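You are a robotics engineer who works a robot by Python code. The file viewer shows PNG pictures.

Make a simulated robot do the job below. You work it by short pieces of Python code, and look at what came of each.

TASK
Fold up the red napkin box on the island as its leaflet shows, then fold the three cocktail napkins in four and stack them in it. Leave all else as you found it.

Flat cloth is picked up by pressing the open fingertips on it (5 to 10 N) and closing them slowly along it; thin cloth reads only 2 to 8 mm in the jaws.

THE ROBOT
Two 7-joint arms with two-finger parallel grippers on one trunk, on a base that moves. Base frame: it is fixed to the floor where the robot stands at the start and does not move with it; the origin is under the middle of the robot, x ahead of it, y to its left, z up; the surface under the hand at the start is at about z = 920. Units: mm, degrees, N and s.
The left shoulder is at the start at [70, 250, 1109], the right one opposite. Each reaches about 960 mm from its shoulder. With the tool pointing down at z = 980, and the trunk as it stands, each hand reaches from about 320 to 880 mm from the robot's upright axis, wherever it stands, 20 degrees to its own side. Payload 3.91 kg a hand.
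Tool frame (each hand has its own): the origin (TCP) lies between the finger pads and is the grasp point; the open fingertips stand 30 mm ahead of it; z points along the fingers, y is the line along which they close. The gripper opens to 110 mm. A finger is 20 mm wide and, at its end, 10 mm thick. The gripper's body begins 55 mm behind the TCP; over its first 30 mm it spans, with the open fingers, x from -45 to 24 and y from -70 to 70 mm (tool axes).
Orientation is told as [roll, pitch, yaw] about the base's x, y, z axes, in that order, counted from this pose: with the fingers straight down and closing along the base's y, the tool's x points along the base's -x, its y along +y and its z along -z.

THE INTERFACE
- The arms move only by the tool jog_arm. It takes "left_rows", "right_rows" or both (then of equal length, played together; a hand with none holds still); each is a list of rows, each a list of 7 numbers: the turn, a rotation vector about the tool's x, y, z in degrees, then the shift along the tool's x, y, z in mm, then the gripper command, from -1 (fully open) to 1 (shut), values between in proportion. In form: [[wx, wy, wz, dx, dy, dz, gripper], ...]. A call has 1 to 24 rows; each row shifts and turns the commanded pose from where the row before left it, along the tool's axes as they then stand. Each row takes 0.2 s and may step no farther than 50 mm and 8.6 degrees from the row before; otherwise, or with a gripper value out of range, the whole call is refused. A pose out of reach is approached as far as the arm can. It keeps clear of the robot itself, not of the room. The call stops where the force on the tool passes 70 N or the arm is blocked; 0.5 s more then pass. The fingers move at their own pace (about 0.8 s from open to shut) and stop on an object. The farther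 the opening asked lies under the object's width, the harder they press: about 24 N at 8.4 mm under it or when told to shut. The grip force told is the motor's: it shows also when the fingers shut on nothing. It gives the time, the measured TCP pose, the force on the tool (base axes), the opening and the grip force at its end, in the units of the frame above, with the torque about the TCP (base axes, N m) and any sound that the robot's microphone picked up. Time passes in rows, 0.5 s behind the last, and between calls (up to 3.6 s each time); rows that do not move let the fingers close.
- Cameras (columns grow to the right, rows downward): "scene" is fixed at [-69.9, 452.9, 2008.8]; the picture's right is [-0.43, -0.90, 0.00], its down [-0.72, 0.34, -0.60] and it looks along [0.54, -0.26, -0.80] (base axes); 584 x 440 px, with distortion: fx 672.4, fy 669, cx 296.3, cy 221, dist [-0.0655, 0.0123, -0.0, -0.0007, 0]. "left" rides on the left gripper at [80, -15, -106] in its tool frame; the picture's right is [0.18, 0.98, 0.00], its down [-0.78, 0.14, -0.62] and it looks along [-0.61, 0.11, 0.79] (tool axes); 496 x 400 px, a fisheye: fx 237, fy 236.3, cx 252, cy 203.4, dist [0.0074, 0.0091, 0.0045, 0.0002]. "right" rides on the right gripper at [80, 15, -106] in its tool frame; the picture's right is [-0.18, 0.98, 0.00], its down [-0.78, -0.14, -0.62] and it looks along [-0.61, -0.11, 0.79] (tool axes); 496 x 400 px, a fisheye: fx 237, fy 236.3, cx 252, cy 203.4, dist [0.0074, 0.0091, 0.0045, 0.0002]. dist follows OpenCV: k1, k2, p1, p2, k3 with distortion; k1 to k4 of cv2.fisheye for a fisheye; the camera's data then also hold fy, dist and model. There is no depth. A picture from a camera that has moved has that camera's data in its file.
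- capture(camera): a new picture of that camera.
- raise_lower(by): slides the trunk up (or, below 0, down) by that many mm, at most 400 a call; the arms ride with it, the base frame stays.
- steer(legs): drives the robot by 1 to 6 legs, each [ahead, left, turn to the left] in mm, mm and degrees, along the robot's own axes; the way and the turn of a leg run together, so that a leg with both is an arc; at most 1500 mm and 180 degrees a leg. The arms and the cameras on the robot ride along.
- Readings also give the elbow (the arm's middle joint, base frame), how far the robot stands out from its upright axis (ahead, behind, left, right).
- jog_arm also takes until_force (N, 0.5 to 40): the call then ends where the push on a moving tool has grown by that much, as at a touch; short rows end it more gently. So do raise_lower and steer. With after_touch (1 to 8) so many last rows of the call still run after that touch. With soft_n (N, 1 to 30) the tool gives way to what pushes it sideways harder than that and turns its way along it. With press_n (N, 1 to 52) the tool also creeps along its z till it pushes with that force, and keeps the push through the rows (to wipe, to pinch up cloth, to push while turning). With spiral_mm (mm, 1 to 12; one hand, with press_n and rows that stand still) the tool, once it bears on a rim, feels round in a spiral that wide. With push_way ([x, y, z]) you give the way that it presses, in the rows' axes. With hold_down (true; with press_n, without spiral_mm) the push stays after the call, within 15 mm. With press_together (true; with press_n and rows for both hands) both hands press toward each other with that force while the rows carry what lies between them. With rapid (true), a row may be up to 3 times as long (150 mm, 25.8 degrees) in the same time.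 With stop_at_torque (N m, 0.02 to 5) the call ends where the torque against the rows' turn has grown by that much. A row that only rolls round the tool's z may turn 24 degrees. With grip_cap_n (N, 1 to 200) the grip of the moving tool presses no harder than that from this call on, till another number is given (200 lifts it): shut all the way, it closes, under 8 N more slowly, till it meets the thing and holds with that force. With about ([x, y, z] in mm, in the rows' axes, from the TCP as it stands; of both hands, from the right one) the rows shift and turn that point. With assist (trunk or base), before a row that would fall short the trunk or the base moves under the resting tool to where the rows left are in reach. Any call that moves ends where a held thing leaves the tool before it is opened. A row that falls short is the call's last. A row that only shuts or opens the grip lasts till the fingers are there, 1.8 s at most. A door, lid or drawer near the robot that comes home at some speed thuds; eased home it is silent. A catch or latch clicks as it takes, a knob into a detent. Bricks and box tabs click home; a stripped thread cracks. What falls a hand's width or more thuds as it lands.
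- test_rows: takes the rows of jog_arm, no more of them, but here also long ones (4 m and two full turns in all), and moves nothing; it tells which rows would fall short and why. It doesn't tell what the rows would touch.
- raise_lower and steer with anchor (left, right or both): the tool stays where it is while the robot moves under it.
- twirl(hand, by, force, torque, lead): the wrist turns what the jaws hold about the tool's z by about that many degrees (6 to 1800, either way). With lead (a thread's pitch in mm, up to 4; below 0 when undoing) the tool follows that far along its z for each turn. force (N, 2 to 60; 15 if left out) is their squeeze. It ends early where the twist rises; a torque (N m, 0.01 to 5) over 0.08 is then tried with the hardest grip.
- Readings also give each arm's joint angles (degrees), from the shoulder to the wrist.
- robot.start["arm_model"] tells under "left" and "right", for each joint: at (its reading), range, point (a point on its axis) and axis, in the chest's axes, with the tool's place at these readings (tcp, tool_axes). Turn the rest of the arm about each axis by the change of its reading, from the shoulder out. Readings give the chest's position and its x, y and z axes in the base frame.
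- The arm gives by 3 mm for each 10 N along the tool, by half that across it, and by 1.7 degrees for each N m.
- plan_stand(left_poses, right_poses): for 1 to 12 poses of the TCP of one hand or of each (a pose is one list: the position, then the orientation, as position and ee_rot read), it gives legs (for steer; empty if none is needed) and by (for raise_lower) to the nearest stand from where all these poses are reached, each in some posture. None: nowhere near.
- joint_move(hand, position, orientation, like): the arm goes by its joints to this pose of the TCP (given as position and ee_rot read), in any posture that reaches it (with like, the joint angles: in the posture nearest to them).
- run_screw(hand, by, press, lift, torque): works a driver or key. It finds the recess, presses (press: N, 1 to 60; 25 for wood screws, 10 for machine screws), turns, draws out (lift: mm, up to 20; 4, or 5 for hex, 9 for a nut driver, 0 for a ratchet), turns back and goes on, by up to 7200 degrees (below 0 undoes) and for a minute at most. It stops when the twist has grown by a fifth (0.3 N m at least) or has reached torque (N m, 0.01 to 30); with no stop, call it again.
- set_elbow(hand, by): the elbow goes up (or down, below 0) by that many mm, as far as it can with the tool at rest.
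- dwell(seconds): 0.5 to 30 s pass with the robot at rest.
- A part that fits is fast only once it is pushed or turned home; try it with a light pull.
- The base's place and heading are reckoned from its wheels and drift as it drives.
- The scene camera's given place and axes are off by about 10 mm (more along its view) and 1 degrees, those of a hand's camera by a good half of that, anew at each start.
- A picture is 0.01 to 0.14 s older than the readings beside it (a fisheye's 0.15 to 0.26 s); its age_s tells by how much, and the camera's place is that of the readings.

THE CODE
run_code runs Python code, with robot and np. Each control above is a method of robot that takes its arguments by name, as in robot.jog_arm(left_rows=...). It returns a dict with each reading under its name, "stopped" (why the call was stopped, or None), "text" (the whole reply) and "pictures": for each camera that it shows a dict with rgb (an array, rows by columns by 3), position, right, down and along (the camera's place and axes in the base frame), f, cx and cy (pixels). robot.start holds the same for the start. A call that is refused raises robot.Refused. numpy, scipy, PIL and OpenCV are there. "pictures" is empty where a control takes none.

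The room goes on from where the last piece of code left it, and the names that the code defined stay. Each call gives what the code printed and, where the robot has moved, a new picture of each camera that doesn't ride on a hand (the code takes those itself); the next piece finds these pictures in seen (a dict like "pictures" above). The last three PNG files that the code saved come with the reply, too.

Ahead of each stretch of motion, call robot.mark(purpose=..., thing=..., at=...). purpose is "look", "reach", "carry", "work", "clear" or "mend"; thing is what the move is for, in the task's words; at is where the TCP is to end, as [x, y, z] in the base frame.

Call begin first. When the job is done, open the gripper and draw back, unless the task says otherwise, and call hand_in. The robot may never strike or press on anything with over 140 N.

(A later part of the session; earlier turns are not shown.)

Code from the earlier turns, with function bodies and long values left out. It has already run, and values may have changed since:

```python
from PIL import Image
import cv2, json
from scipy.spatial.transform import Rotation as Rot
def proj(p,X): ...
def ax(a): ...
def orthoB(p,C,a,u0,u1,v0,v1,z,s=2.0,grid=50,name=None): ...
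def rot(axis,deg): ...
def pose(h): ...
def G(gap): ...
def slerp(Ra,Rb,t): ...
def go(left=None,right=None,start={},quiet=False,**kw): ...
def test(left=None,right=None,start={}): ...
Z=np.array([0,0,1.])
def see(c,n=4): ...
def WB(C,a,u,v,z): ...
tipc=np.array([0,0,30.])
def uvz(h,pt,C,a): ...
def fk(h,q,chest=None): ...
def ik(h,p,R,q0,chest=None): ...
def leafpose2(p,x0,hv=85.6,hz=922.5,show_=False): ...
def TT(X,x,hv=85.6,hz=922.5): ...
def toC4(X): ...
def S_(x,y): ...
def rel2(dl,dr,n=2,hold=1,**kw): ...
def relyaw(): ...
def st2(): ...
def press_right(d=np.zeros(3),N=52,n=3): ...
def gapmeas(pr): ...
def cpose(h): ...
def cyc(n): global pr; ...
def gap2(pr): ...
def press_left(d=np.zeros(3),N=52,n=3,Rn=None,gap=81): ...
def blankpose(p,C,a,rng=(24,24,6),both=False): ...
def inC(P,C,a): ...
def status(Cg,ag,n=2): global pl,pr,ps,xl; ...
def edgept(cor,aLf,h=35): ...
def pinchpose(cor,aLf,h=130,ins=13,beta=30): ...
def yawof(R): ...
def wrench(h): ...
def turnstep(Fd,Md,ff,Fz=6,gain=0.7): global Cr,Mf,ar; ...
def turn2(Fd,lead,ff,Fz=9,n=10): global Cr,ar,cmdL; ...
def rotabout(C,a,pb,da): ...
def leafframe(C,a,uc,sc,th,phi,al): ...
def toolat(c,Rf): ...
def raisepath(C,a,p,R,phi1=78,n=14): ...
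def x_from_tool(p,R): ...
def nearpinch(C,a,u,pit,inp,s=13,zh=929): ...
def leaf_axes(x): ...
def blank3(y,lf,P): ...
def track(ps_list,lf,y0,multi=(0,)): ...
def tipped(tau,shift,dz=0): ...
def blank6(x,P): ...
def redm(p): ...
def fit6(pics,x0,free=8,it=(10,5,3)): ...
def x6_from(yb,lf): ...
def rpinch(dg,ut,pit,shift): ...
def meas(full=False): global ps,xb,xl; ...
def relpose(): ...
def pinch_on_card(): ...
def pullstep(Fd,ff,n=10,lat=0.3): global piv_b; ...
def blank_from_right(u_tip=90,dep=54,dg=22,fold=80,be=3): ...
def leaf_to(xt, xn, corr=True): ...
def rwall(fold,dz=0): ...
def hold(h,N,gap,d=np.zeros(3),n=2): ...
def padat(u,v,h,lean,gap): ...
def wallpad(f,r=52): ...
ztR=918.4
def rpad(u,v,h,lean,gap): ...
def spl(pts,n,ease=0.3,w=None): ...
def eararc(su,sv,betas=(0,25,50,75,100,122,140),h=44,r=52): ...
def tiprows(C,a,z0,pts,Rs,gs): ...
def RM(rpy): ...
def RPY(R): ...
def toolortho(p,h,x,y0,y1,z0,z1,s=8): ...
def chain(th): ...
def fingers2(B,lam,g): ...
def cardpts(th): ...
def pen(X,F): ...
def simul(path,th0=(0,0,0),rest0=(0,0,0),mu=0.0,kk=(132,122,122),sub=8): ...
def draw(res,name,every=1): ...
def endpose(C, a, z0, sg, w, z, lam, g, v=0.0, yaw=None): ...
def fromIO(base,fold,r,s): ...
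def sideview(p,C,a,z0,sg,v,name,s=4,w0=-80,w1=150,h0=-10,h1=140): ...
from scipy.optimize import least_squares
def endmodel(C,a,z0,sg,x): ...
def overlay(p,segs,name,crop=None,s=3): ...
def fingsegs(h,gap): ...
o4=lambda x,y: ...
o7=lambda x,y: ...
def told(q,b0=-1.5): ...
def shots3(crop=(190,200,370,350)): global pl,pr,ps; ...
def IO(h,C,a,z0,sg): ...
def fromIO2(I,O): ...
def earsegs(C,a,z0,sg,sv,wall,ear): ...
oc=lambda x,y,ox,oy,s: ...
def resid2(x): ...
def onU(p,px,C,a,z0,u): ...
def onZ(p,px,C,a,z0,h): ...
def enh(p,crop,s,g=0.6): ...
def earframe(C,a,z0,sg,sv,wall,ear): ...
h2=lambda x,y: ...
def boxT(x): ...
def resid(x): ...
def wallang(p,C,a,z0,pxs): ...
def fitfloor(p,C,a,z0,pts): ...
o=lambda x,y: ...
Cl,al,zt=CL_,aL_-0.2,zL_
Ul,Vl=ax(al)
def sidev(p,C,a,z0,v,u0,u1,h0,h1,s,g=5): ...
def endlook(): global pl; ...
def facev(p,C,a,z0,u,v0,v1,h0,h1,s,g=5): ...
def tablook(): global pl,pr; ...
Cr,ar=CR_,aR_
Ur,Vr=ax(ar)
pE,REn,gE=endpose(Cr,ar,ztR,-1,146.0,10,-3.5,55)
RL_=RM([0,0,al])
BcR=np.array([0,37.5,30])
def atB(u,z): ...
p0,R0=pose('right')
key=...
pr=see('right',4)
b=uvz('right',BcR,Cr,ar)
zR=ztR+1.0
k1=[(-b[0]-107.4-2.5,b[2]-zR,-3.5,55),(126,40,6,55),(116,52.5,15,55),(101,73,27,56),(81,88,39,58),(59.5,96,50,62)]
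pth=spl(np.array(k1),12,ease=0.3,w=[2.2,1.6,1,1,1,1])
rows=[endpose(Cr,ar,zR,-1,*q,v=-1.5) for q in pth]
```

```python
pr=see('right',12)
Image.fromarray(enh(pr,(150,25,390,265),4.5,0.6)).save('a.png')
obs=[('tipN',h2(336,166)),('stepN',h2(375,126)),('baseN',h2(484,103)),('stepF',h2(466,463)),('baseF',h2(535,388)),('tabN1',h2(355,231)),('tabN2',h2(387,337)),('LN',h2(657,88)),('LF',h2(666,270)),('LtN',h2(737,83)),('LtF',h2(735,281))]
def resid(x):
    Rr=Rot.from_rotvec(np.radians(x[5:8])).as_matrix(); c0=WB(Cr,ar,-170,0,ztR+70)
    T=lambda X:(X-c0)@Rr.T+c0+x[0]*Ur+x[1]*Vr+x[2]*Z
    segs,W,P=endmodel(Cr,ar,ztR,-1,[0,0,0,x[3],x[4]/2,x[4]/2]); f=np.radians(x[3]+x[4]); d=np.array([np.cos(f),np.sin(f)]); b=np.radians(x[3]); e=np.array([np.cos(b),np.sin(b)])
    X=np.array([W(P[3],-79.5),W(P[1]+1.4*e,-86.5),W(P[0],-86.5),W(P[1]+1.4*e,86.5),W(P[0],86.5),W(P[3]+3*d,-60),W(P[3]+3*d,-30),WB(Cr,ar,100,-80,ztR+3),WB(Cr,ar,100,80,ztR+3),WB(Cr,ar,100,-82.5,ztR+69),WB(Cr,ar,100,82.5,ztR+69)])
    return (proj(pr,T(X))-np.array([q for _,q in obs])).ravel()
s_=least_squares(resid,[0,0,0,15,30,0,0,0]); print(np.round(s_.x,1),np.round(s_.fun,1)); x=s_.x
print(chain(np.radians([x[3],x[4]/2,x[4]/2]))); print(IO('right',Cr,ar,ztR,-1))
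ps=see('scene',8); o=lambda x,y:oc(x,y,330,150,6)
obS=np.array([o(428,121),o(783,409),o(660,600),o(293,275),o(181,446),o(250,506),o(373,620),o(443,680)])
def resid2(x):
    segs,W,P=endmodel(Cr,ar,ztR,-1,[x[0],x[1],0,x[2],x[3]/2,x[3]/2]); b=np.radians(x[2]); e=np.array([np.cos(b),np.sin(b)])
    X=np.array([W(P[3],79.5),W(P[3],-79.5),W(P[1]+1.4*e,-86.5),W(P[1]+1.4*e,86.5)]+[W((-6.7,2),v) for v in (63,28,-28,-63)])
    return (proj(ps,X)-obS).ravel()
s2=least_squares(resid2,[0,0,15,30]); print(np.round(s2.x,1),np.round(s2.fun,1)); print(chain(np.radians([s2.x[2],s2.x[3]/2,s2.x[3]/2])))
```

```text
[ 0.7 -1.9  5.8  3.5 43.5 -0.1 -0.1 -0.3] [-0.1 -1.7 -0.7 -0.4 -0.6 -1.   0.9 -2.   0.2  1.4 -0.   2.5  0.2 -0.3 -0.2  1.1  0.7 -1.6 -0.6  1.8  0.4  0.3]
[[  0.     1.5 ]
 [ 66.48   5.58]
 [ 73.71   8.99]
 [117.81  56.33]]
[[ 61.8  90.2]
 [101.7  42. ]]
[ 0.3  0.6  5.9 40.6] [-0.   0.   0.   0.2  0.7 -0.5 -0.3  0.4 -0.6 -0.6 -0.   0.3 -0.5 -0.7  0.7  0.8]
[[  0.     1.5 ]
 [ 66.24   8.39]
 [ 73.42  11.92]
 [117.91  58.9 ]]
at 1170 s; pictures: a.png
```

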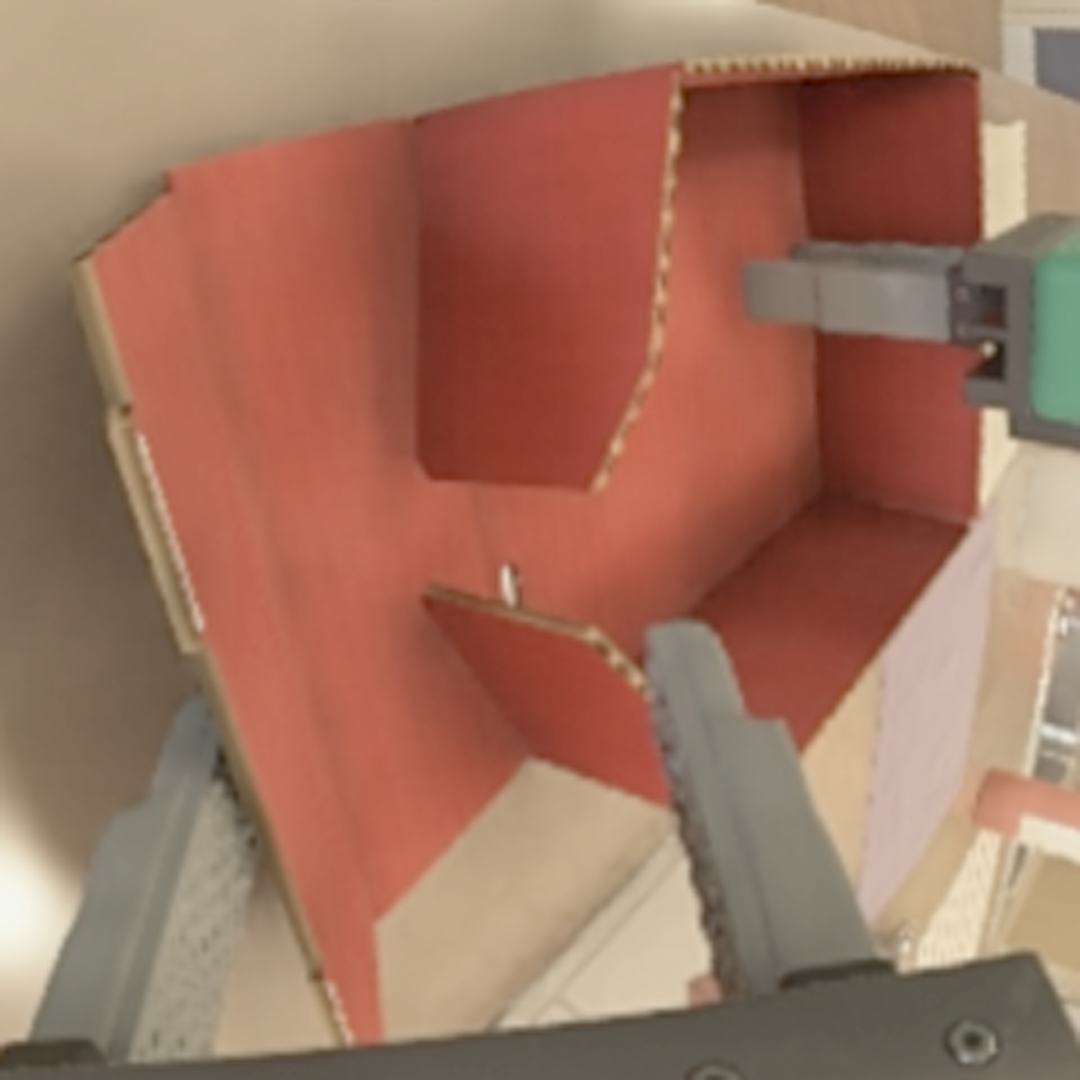

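```python
pl=see('left',8)
CL_,aL_,zL_=fitfloor(pl,Cl,al,zt,[((-100.7,-63,2),h2(102,196)),((-100.7,-28,2),h2(120,279)),((-100.7,28,2),h2(151,390)),((-100.7,63,2),h2(168,443)),((-104,84.5,3),h2(172,475)),((108.3,-86.5,69),h2(829,273))])
def flappose(base,fold,r=35,gap=0,sagw=0.7,sagz=5.8):
    P=chain(np.radians([base,fold/2,fold/2])); f=np.radians(base+fold); d=np.array([np.cos(f),np.sin(f)]); lam=90-base-fold
    s2_=np.sin(np.radians(max(lam,0)))**2/np.sin(np.radians(50))**2
    c=P[2]+r*d+np.array([-sagw*s2_+2.0*(1-s2_),1.0+(sagz-1.0)*s2_])
    R=rot(Vr,lam)@RM([0,0,ar]); return (WB(Cr,ar,-(107.4+c[0]),-1.5,ztR+c[1])-30*R[:,2],R,G(gap))
pP,RPn,_=flappose(5,41.5); p0,R0=pose('right'); print(pP-p0,RPY(RPn))
rowsA=[(p0+(pP-p0)*t,slerp(R0,RPn,t),G(g)) for t,g in ((0.2,62),(0.45,52),(0.7,38),(0.9,24),(1,12),(1,0),(1,0))]
test(right=rowsA)
def leftpose(w,h,lean,gap,v=0,C=None,a=None):
    R=rot(Vl,-lean)@RM([0,0,al-90]); return (WB(Cl,al,-(107.4+w),v,zt+h)-30*R[:,2],R,G(gap))
Cl,al=CL_,aL_; Ul,Vl=ax(al)
cq=cpose('left'); tq=cq[0]+30*cq[1][:,2]; t0=np.r_[inC(tq,Cl,al),tq[2]-zt]; print(t0,zL_)
n=20
pts=spl([t0,(55,-9,45),(10,-5,86),(-80,0,100),(-143,0,84),(-154,0,50)],n,ease=0.4,w=[1,1,0.9,0.8,1,1.4])
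Rh=leftpose(0,0,18,44)[1]
pathB=tiprows(Cl,al,zt,pts,[slerp(cq[1],Rh,np.clip((i-2)/14,0,1)) for i in range(n)],[G(30)]*8+[G(44)]*12); print(np.round(pts).tolist())
test(left=pathB,right=rowsA,start={'left':cq})
```

```text
fit [-1.2  2.6  0.4  0.3] 1.3
[  2.12 -13.1  -22.39] [43.5   0.   14.36]
every row is in reach
[ 61.15 -13.66 -12.24] 917.3627014085408
[[61.0, -13.0, -2.0], [61.0, -12.0, 9.0], [61.0, -11.0, 22.0], [58.0, -10.0, 36.0], [53.0, -9.0, 50.0], [43.0, -8.0, 63.0], [30.0, -6.0, 75.0], [14.0, -5.0, 84.0], [-5.0, -4.0, 91.0], [-25.0, -3.0, 96.0], [-46.0, -1.0, 99.0], [-67.0, -0.0, 100.0], [-88.0, 0.0, 100.0], [-108.0, 0.0, 98.0], [-126.0, 0.0, 94.0], [-140.0, 0.0, 87.0], [-148.0, -0.0, 76.0], [-152.0, -0.0, 66.0], [-153.0, -0.0, 57.0], [-154.0, 0.0, 50.0]]
every row is in reach
at 1170 s; pictures: scene
```

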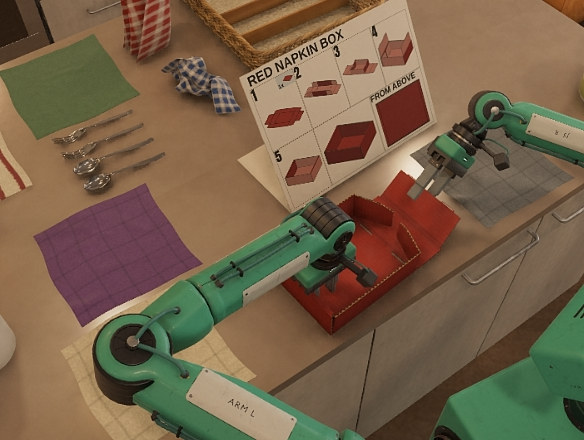

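```python
robot.mark(purpose='mend',thing='right end wall of the red napkin box',at=[float(x) for x in pP])
r=go(right=rowsA,grip_cap_n=9)
robot.mark(purpose='reach',thing='right ears of the red napkin box',at=[float(x) for x in pathB[-1][0]])
r=go(left=pathB,start={'left':cq})
print(uvz('left',tipc,Cl,al)-[0,0,zt])
shots3((300,150,510,340))
```

```text
t 1175.1 stopped: None
  left p [497.4, 150.1, 950.9] rpy [0.0, -0.4, 13.9] F [-0.1, 5.7, 29.1] M [0.13, 0.19, -0.03] gap 29.4 gf 0.1 
     q [105.0, 41.0, -103.1, 117.1, 98.2, -82.1, 88.1] elb [375.0, 497.9, 1188.9]
  right p [575.6, -131.2, 980.3] rpy [43.5, -0.1, 14.2] F [-1.6, -2.4, 0.7] M [-0.01, 0.02, -0.03] gap 2.6 gf 10.0 
     q [78.2, 46.1, -72.5, 98.0, -61.6, 74.0, -146.2] elb [356.1, -525.1, 1058.2]
   right joints allow a turn about the tool's z of: [360.0, -30.0] | stops so far: 4, the hardest at 116 N
t 1180.1 stopped: None
  left p [560.8, -45.8, 998.8] rpy [-0.4, -17.7, -75.8] F [1.0, -0.4, -0.2] M [0.08, 0.12, -0.06] gap 43.5 gf 0.1 
     q [98.3, 20.2, -89.9, 98.4, 97.6, -74.0, 2.5] elb [448.1, 370.0, 1168.0]
  right p [576.7, -131.1, 980.1] rpy [43.7, -0.1, 14.2] F [0.4, -0.6, 0.6] M [0.04, 0.04, 0.02] gap 2.6 gf 10.0 
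     q [78.2, 46.2, -72.4, 98.4, -61.6, 73.9, -146.0] elb [356.0, -525.8, 1059.1]
   left joints allow a turn about the tool's z of: [170.0, -170.0] | stops so far: 4, the hardest at 116 N
[-150.44   -0.61   53.25]
at 1180 s; pictures: scene, l.png, r.png, s.png
```

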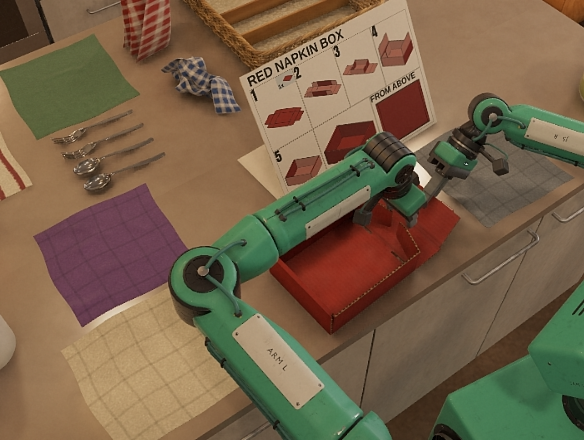

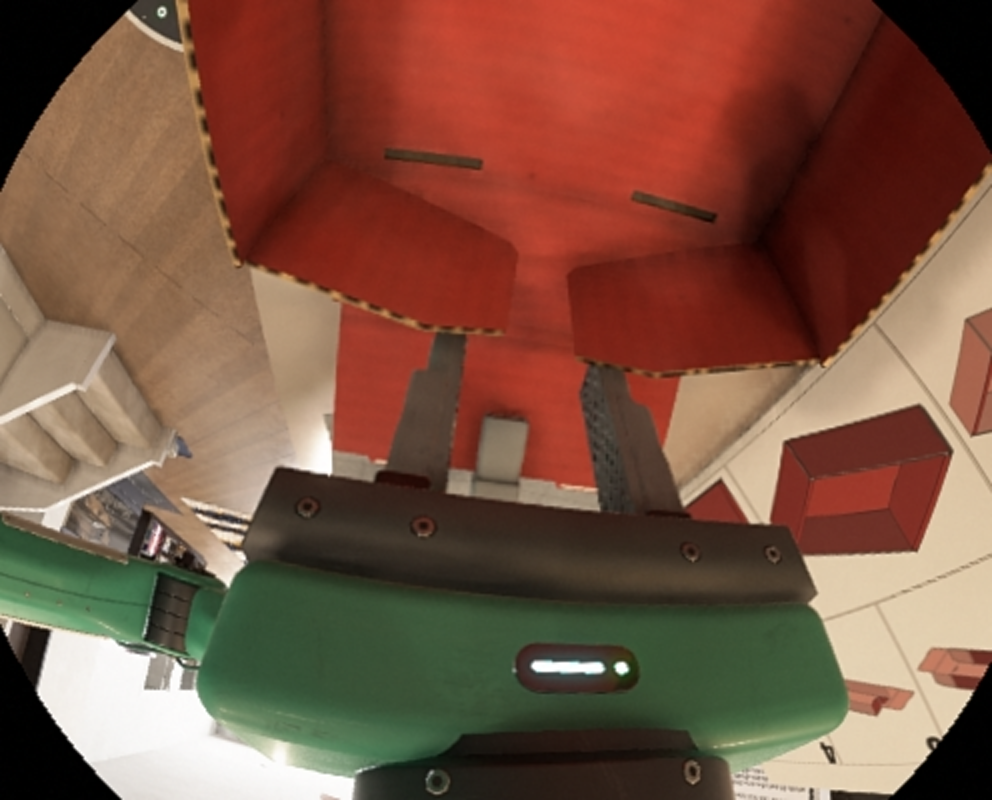

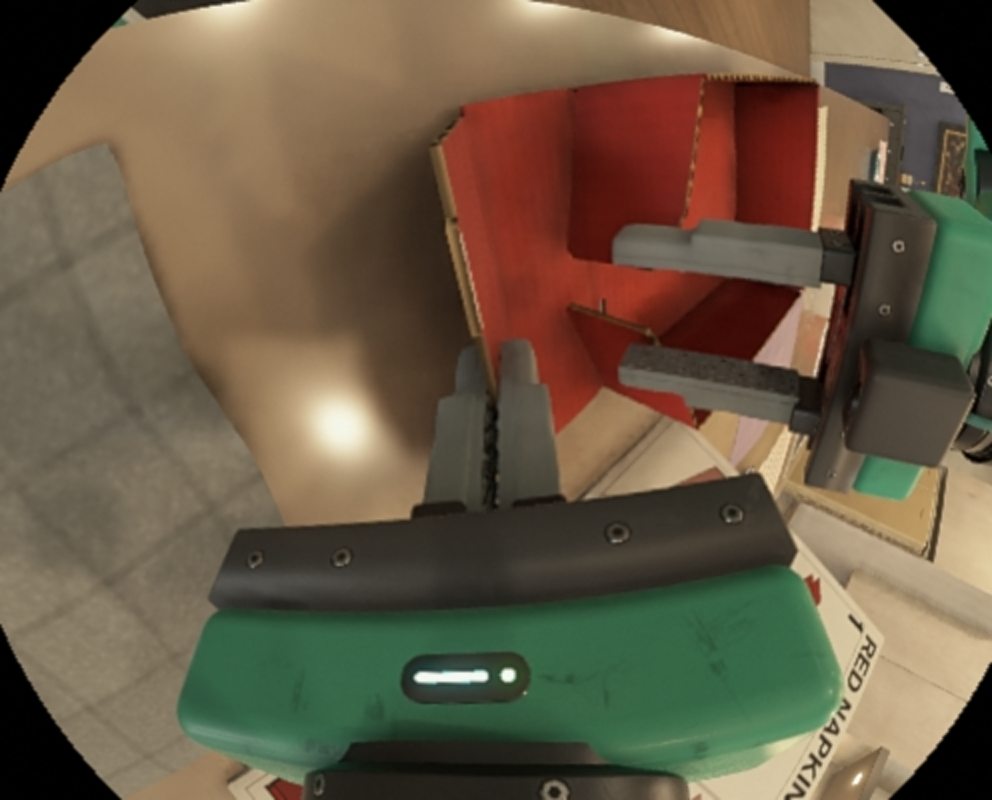

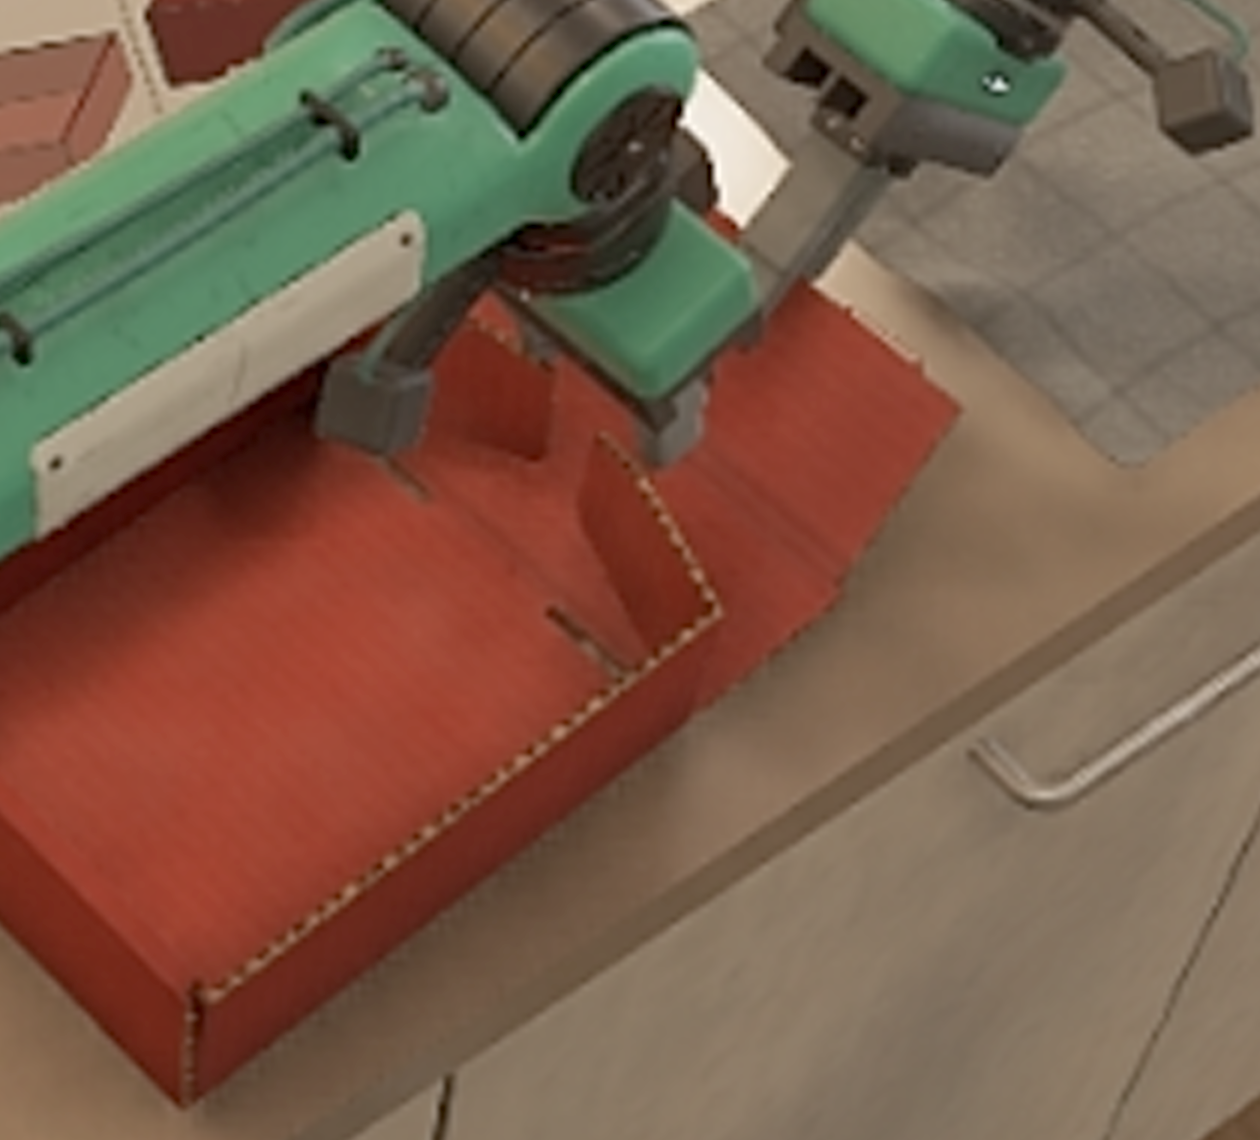

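```python
pl=see('left',6)
CL_,aL_,zL_=fitfloor(pl,Cl,al,zt,[((-100.7,-63,2),h2(385,154)),((-100.7,-28,2),h2(482,164)),((-100.7,28,2),h2(633,196)),((-100.7,63,2),h2(715,218)),((-104,84.5,3),h2(762,243)),((-104,-84.5,3),h2(329,163))])
Cl,al=CL_,aL_; Ul,Vl=ax(al); zL=zL_
t0=uvz('left',tipc,Cl,al); print(t0-[0,0,zL])
ks=spl([(-t0[0]-107.4,t0[2]-zt,0,18,44),(34,39,0,20,44),(8,29,0,27,40),(-11,19,0,33,30),(-18,11+zL-zt,0,35,26)],9,ease=0.3)
rows=[leftpose(q[0],q[1],q[3],q[4]) for q in ks]
lastp=rows[-1]
Rl=lastp[1]; cam=lastp[0]+Rl@np.array([87,-21,-110]); print('cam',inC(cam,Cl,al),cam[2]-zt)
test(left=rows)
robot.mark(purpose='work',thing='right ears of the red napkin box',at=[float(x) for x in rows[-1][0]])
r=go(left=rows)
print(uvz('left',tipc,Cl,al)-[0,0,zL])
shots3((300,150,510,340))
```

```text
fit [-3.7 -1.7  3.   0.8] 1.2
[-146.76   -1.01   50.28]
cam [ 62.17 -21.  ] 78.74971670988509
every row is in reach
t 1182.4 stopped: None
  left p [544.0, 17.6, 955.2] rpy [-0.3, -35.0, -74.5] F [1.4, -0.9, 0.2] M [0.15, 0.15, -0.15] gap 25.4 gf 0.0 
     q [89.0, 37.4, -88.6, 113.0, 89.0, -55.9, 1.1] elb [400.1, 477.1, 1106.9]
  right p [576.7, -130.6, 980.2] rpy [43.7, -0.1, 14.2] F [0.3, -0.1, 0.5] M [0.07, 0.07, 0.01] gap 2.6 gf 10.1 
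     q [78.2, 46.2, -72.4, 98.3, -61.6, 73.9, -146.0] elb [356.1, -524.9, 1057.9]
   left joints allow a turn about the tool's z of: [170.0, -170.0] | stops so far: 4, the hardest at 116 N
[-89.27  -0.42  10.68]
at 1182 s; pictures: scene, l.png, r.png, s.png
```

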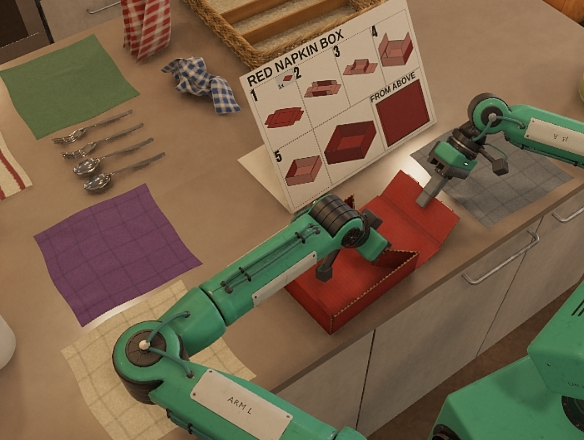

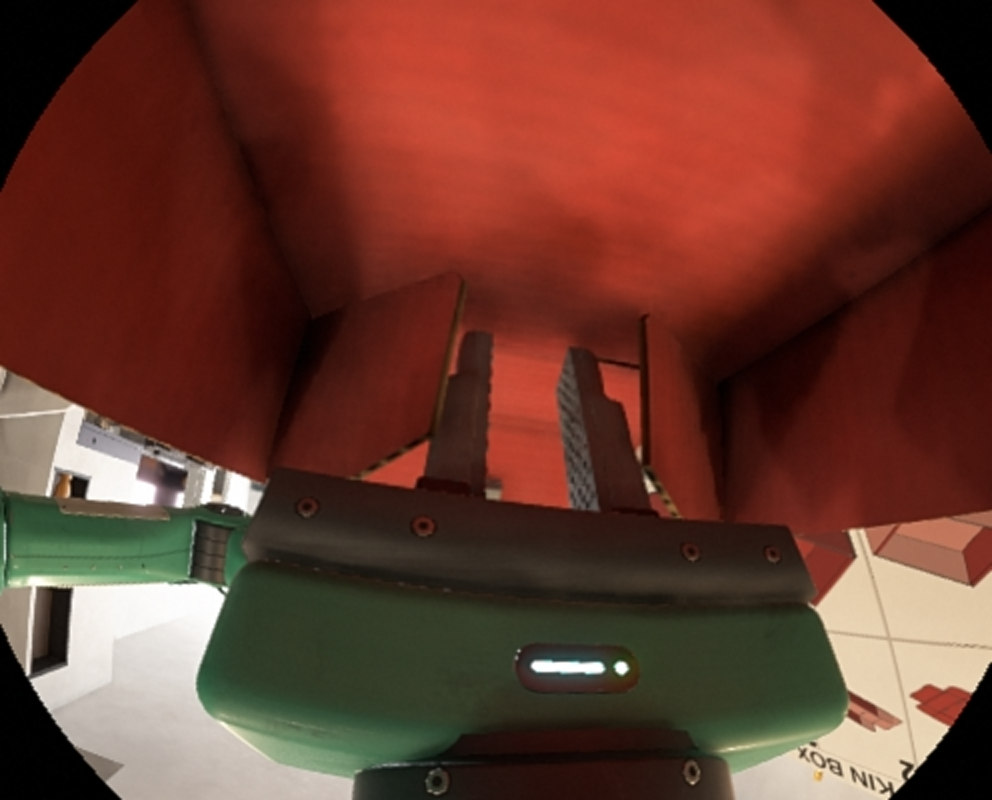

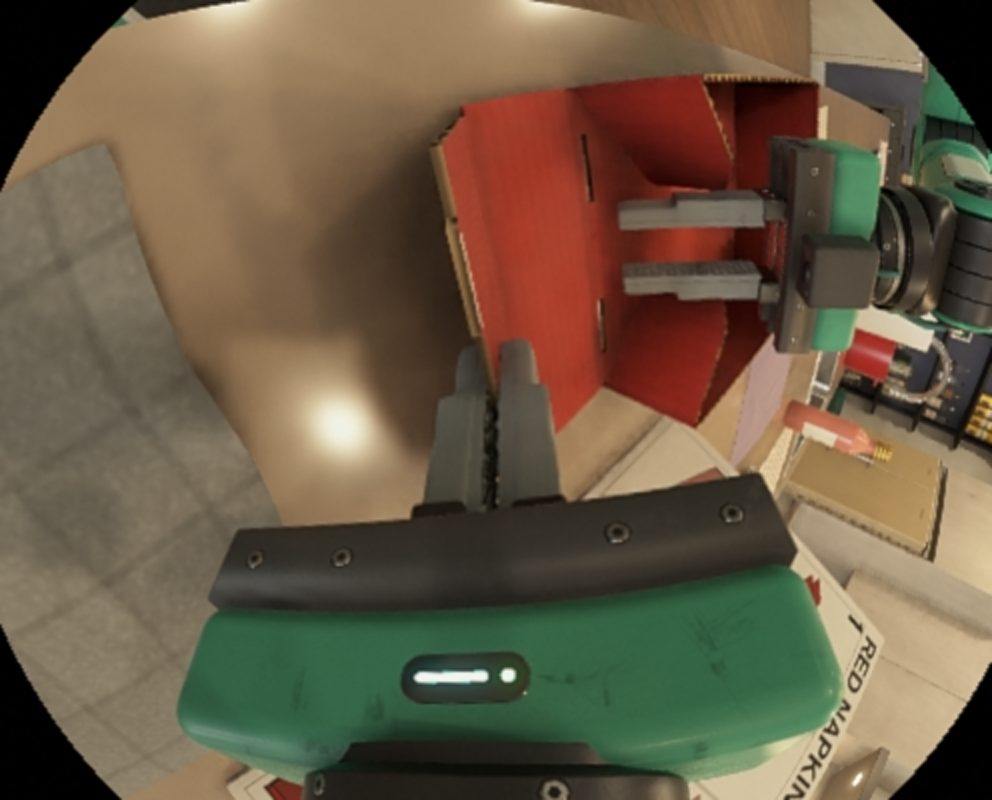

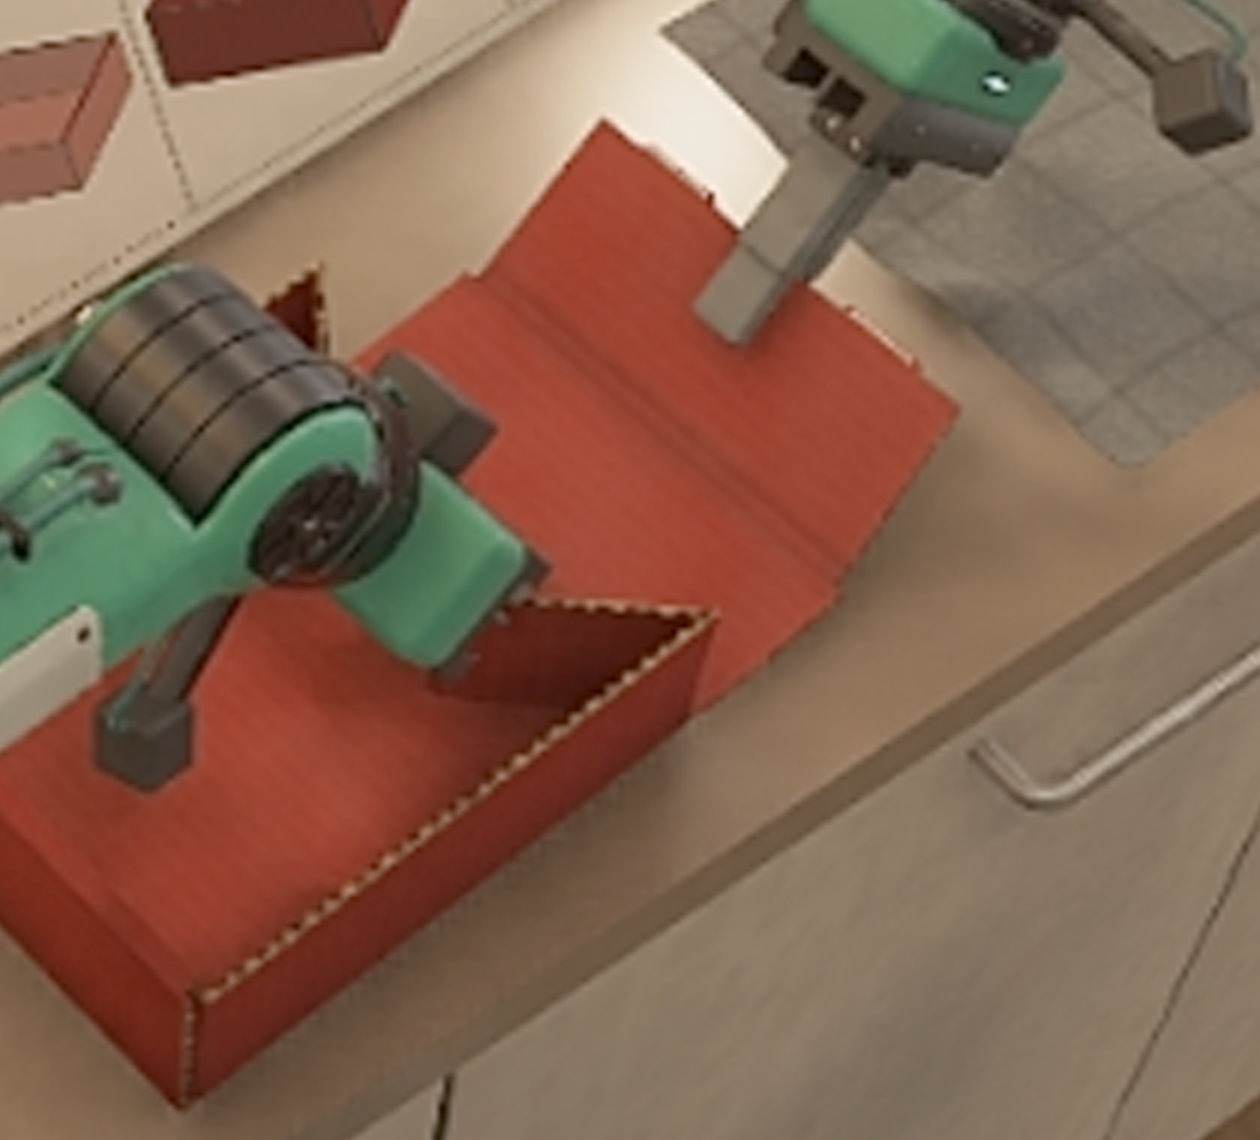

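```python
p0,R0=pose('left')
robot.mark(purpose='work',thing='floor of the red napkin box',at=[float(x) for x in p0-4*Z])
r=go(left=[(p0-2*Z,R0,G(26))]*6,press_n=20,hold_down=True,push_way=[float(x) for x in R0.T@(-Z)])
print(uvz('left',tipc,Cl,al)-[0,0,zL])
ks=spl([(5,41.5,0),(20,31,0),(40,19,0),(65,8,0),(90,1,0)],11,ease=0.4)
rows=[flappose(q[0],q[1]) for q in ks]
p0,R0=pose('right'); off=p0-flappose(5,41.5)[0]; print(off)
t=test(right=rows)
if 'every row' in t['text']:
    robot.mark(purpose='work',thing='right end wall of the red napkin box',at=[float(x) for x in rows[-1][0]])
    r=go(right=rows)
    shots3((300,150,510,340))
```

```text
t 1183.8 stopped: None
  left p [543.9, 18.0, 950.1] rpy [-0.2, -35.7, -74.6] F [-2.5, 0.7, 20.7] M [0.01, 0.24, -0.13] gap 25.3 gf 0.1 
     q [88.1, 37.6, -88.6, 112.9, 88.3, -55.0, 0.6] elb [399.1, 478.0, 1101.1]
  right p [576.3, -130.5, 980.2] rpy [43.6, -0.1, 14.2] F [2.8, -0.1, 0.5] M [0.03, 0.02, -0.02] gap 2.6 gf 10.4 
     q [78.2, 46.1, -72.5, 98.0, -61.6, 74.0, -146.1] elb [356.1, -524.9, 1057.9]
   left joints allow a turn about the tool's z of: [170.0, -170.0] | stops so far: 4, the hardest at 116 N
[-89.15  -0.39   5.8 ]
[ 0.58  0.1  -1.01]
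every row is in reach
t 1186.5 stopped: None
  left p [544.1, 17.8, 950.1] rpy [-0.3, -35.9, -74.8] F [-3.2, -0.6, 20.7] M [-0.06, 0.23, -0.26] gap 25.3 gf 0.1 
     q [87.9, 37.6, -88.6, 112.9, 88.3, -54.8, 0.5] elb [399.1, 478.0, 1101.1]
  right p [548.3, -17.3, 1061.4] rpy [-1.4, -0.3, 14.0] F [9.1, -0.6, 2.1] M [-0.18, 0.01, -0.02] gap 2.7 gf 10.3 
     q [103.6, 19.8, -86.3, 95.8, -77.4, 97.9, -116.9] elb [441.9, -367.0, 1204.0]
   right joints allow a turn about the tool's z of: [320.0, -50.0] | stops so far: 4, the hardest at 116 N
at 1186 s; pictures: scene, l.png, r.png, s.png
```

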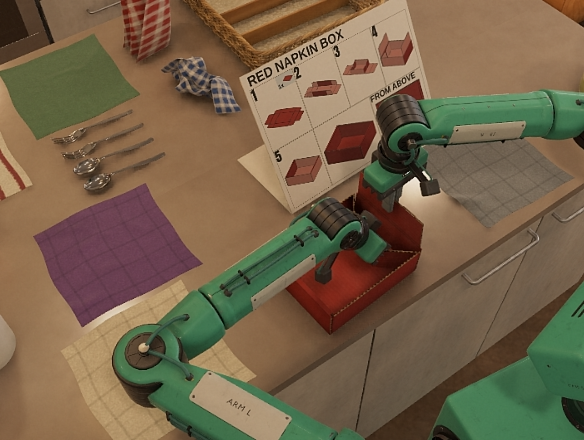

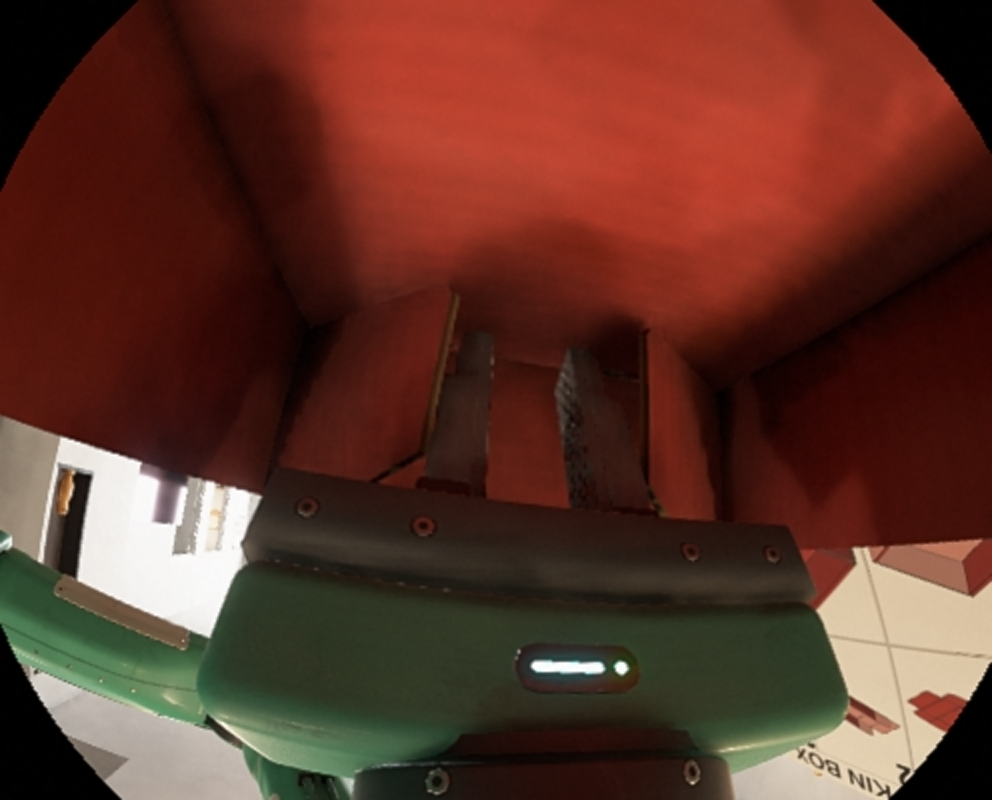

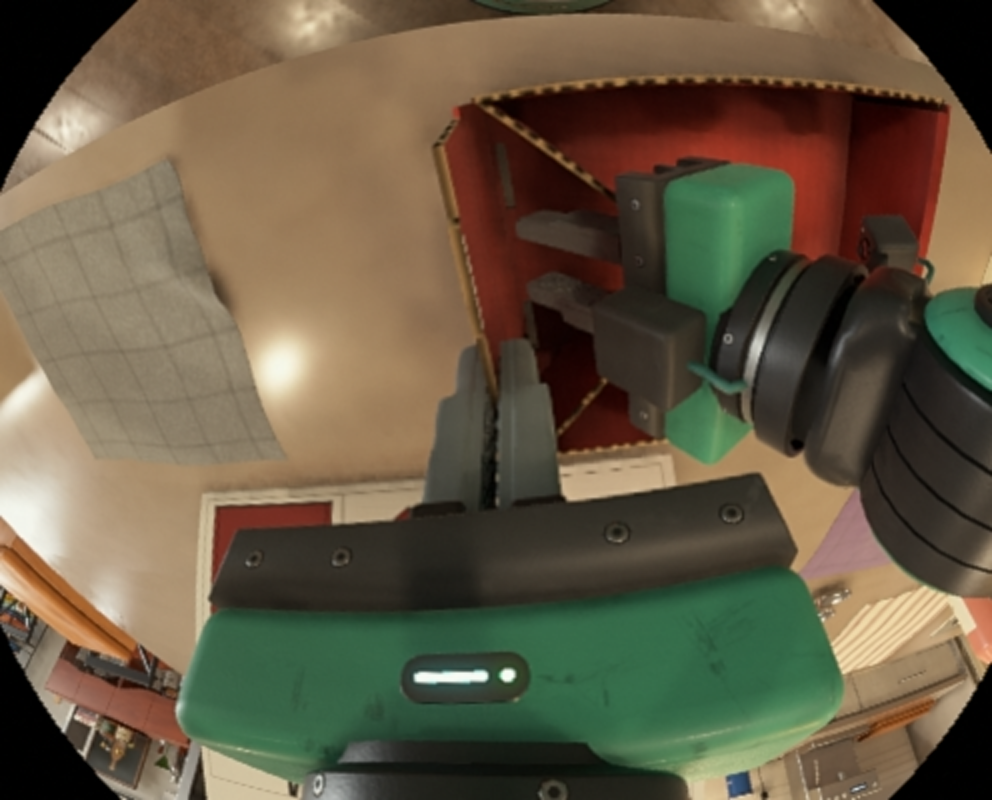

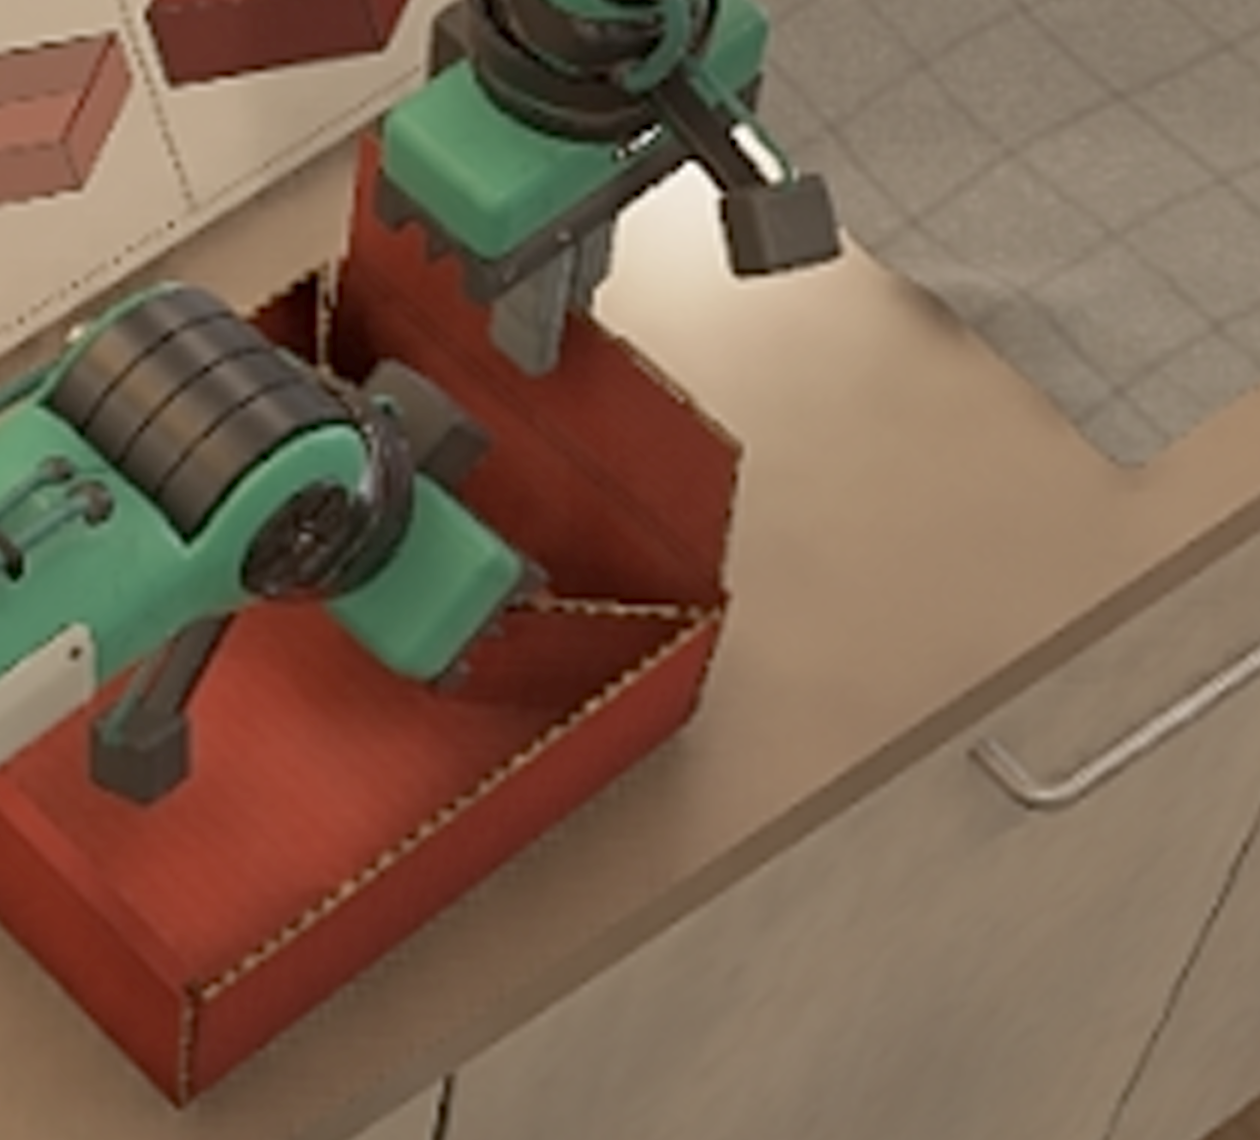

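```python
cq=cpose('right')
ks=spl([(90,1,0),(70,9,0),(48,20,0)],6,ease=0.4)
rows=[flappose(q[0],q[1]) for q in ks]
rows=[(p+Vr*2*(1-i/6),R,1.0) for i,(p,R,g) in enumerate(rows)]
rows+=[flappose(46,20,35,13),flappose(45,20,44,13),flappose(45,20,62,13),flappose(44,20,79,13)]
robot.mark(purpose='clear',thing='right end wall of the red napkin box',at=[float(x) for x in rows[-1][0]])
r=go(right=rows,start={'right':cq},grip_cap_n=200)
print(IO('right',Cr,ar,ztR,-1))
shots3((330,150,510,300))
```

```text
t 1189.6 stopped: None
  left p [544.9, 18.1, 950.1] rpy [0.0, -36.1, -74.6] F [1.3, -1.1, 19.9] M [-0.07, 0.18, -0.03] gap 25.3 gf 0.2 
     q [87.9, 37.7, -88.6, 112.9, 88.0, -54.7, 0.7] elb [398.9, 478.9, 1101.0]
  right p [575.3, -115.4, 1073.9] rpy [26.0, 0.3, 14.9] F [0.4, 0.0, 0.5] M [-0.01, 0.04, -0.01] gap 13.3 gf 0.1 
     q [93.9, 39.0, -75.3, 96.3, -66.3, 88.4, -133.9] elb [392.0, -487.1, 1139.2]
   right joints allow a turn about the tool's z of: [340.0, -40.0] | stops so far: 4, the hardest at 116 N
[[ 84.2 131.5]
 [ 96.1 125.6]]
at 1190 s; pictures: scene, l.png, r.png, s.png
```

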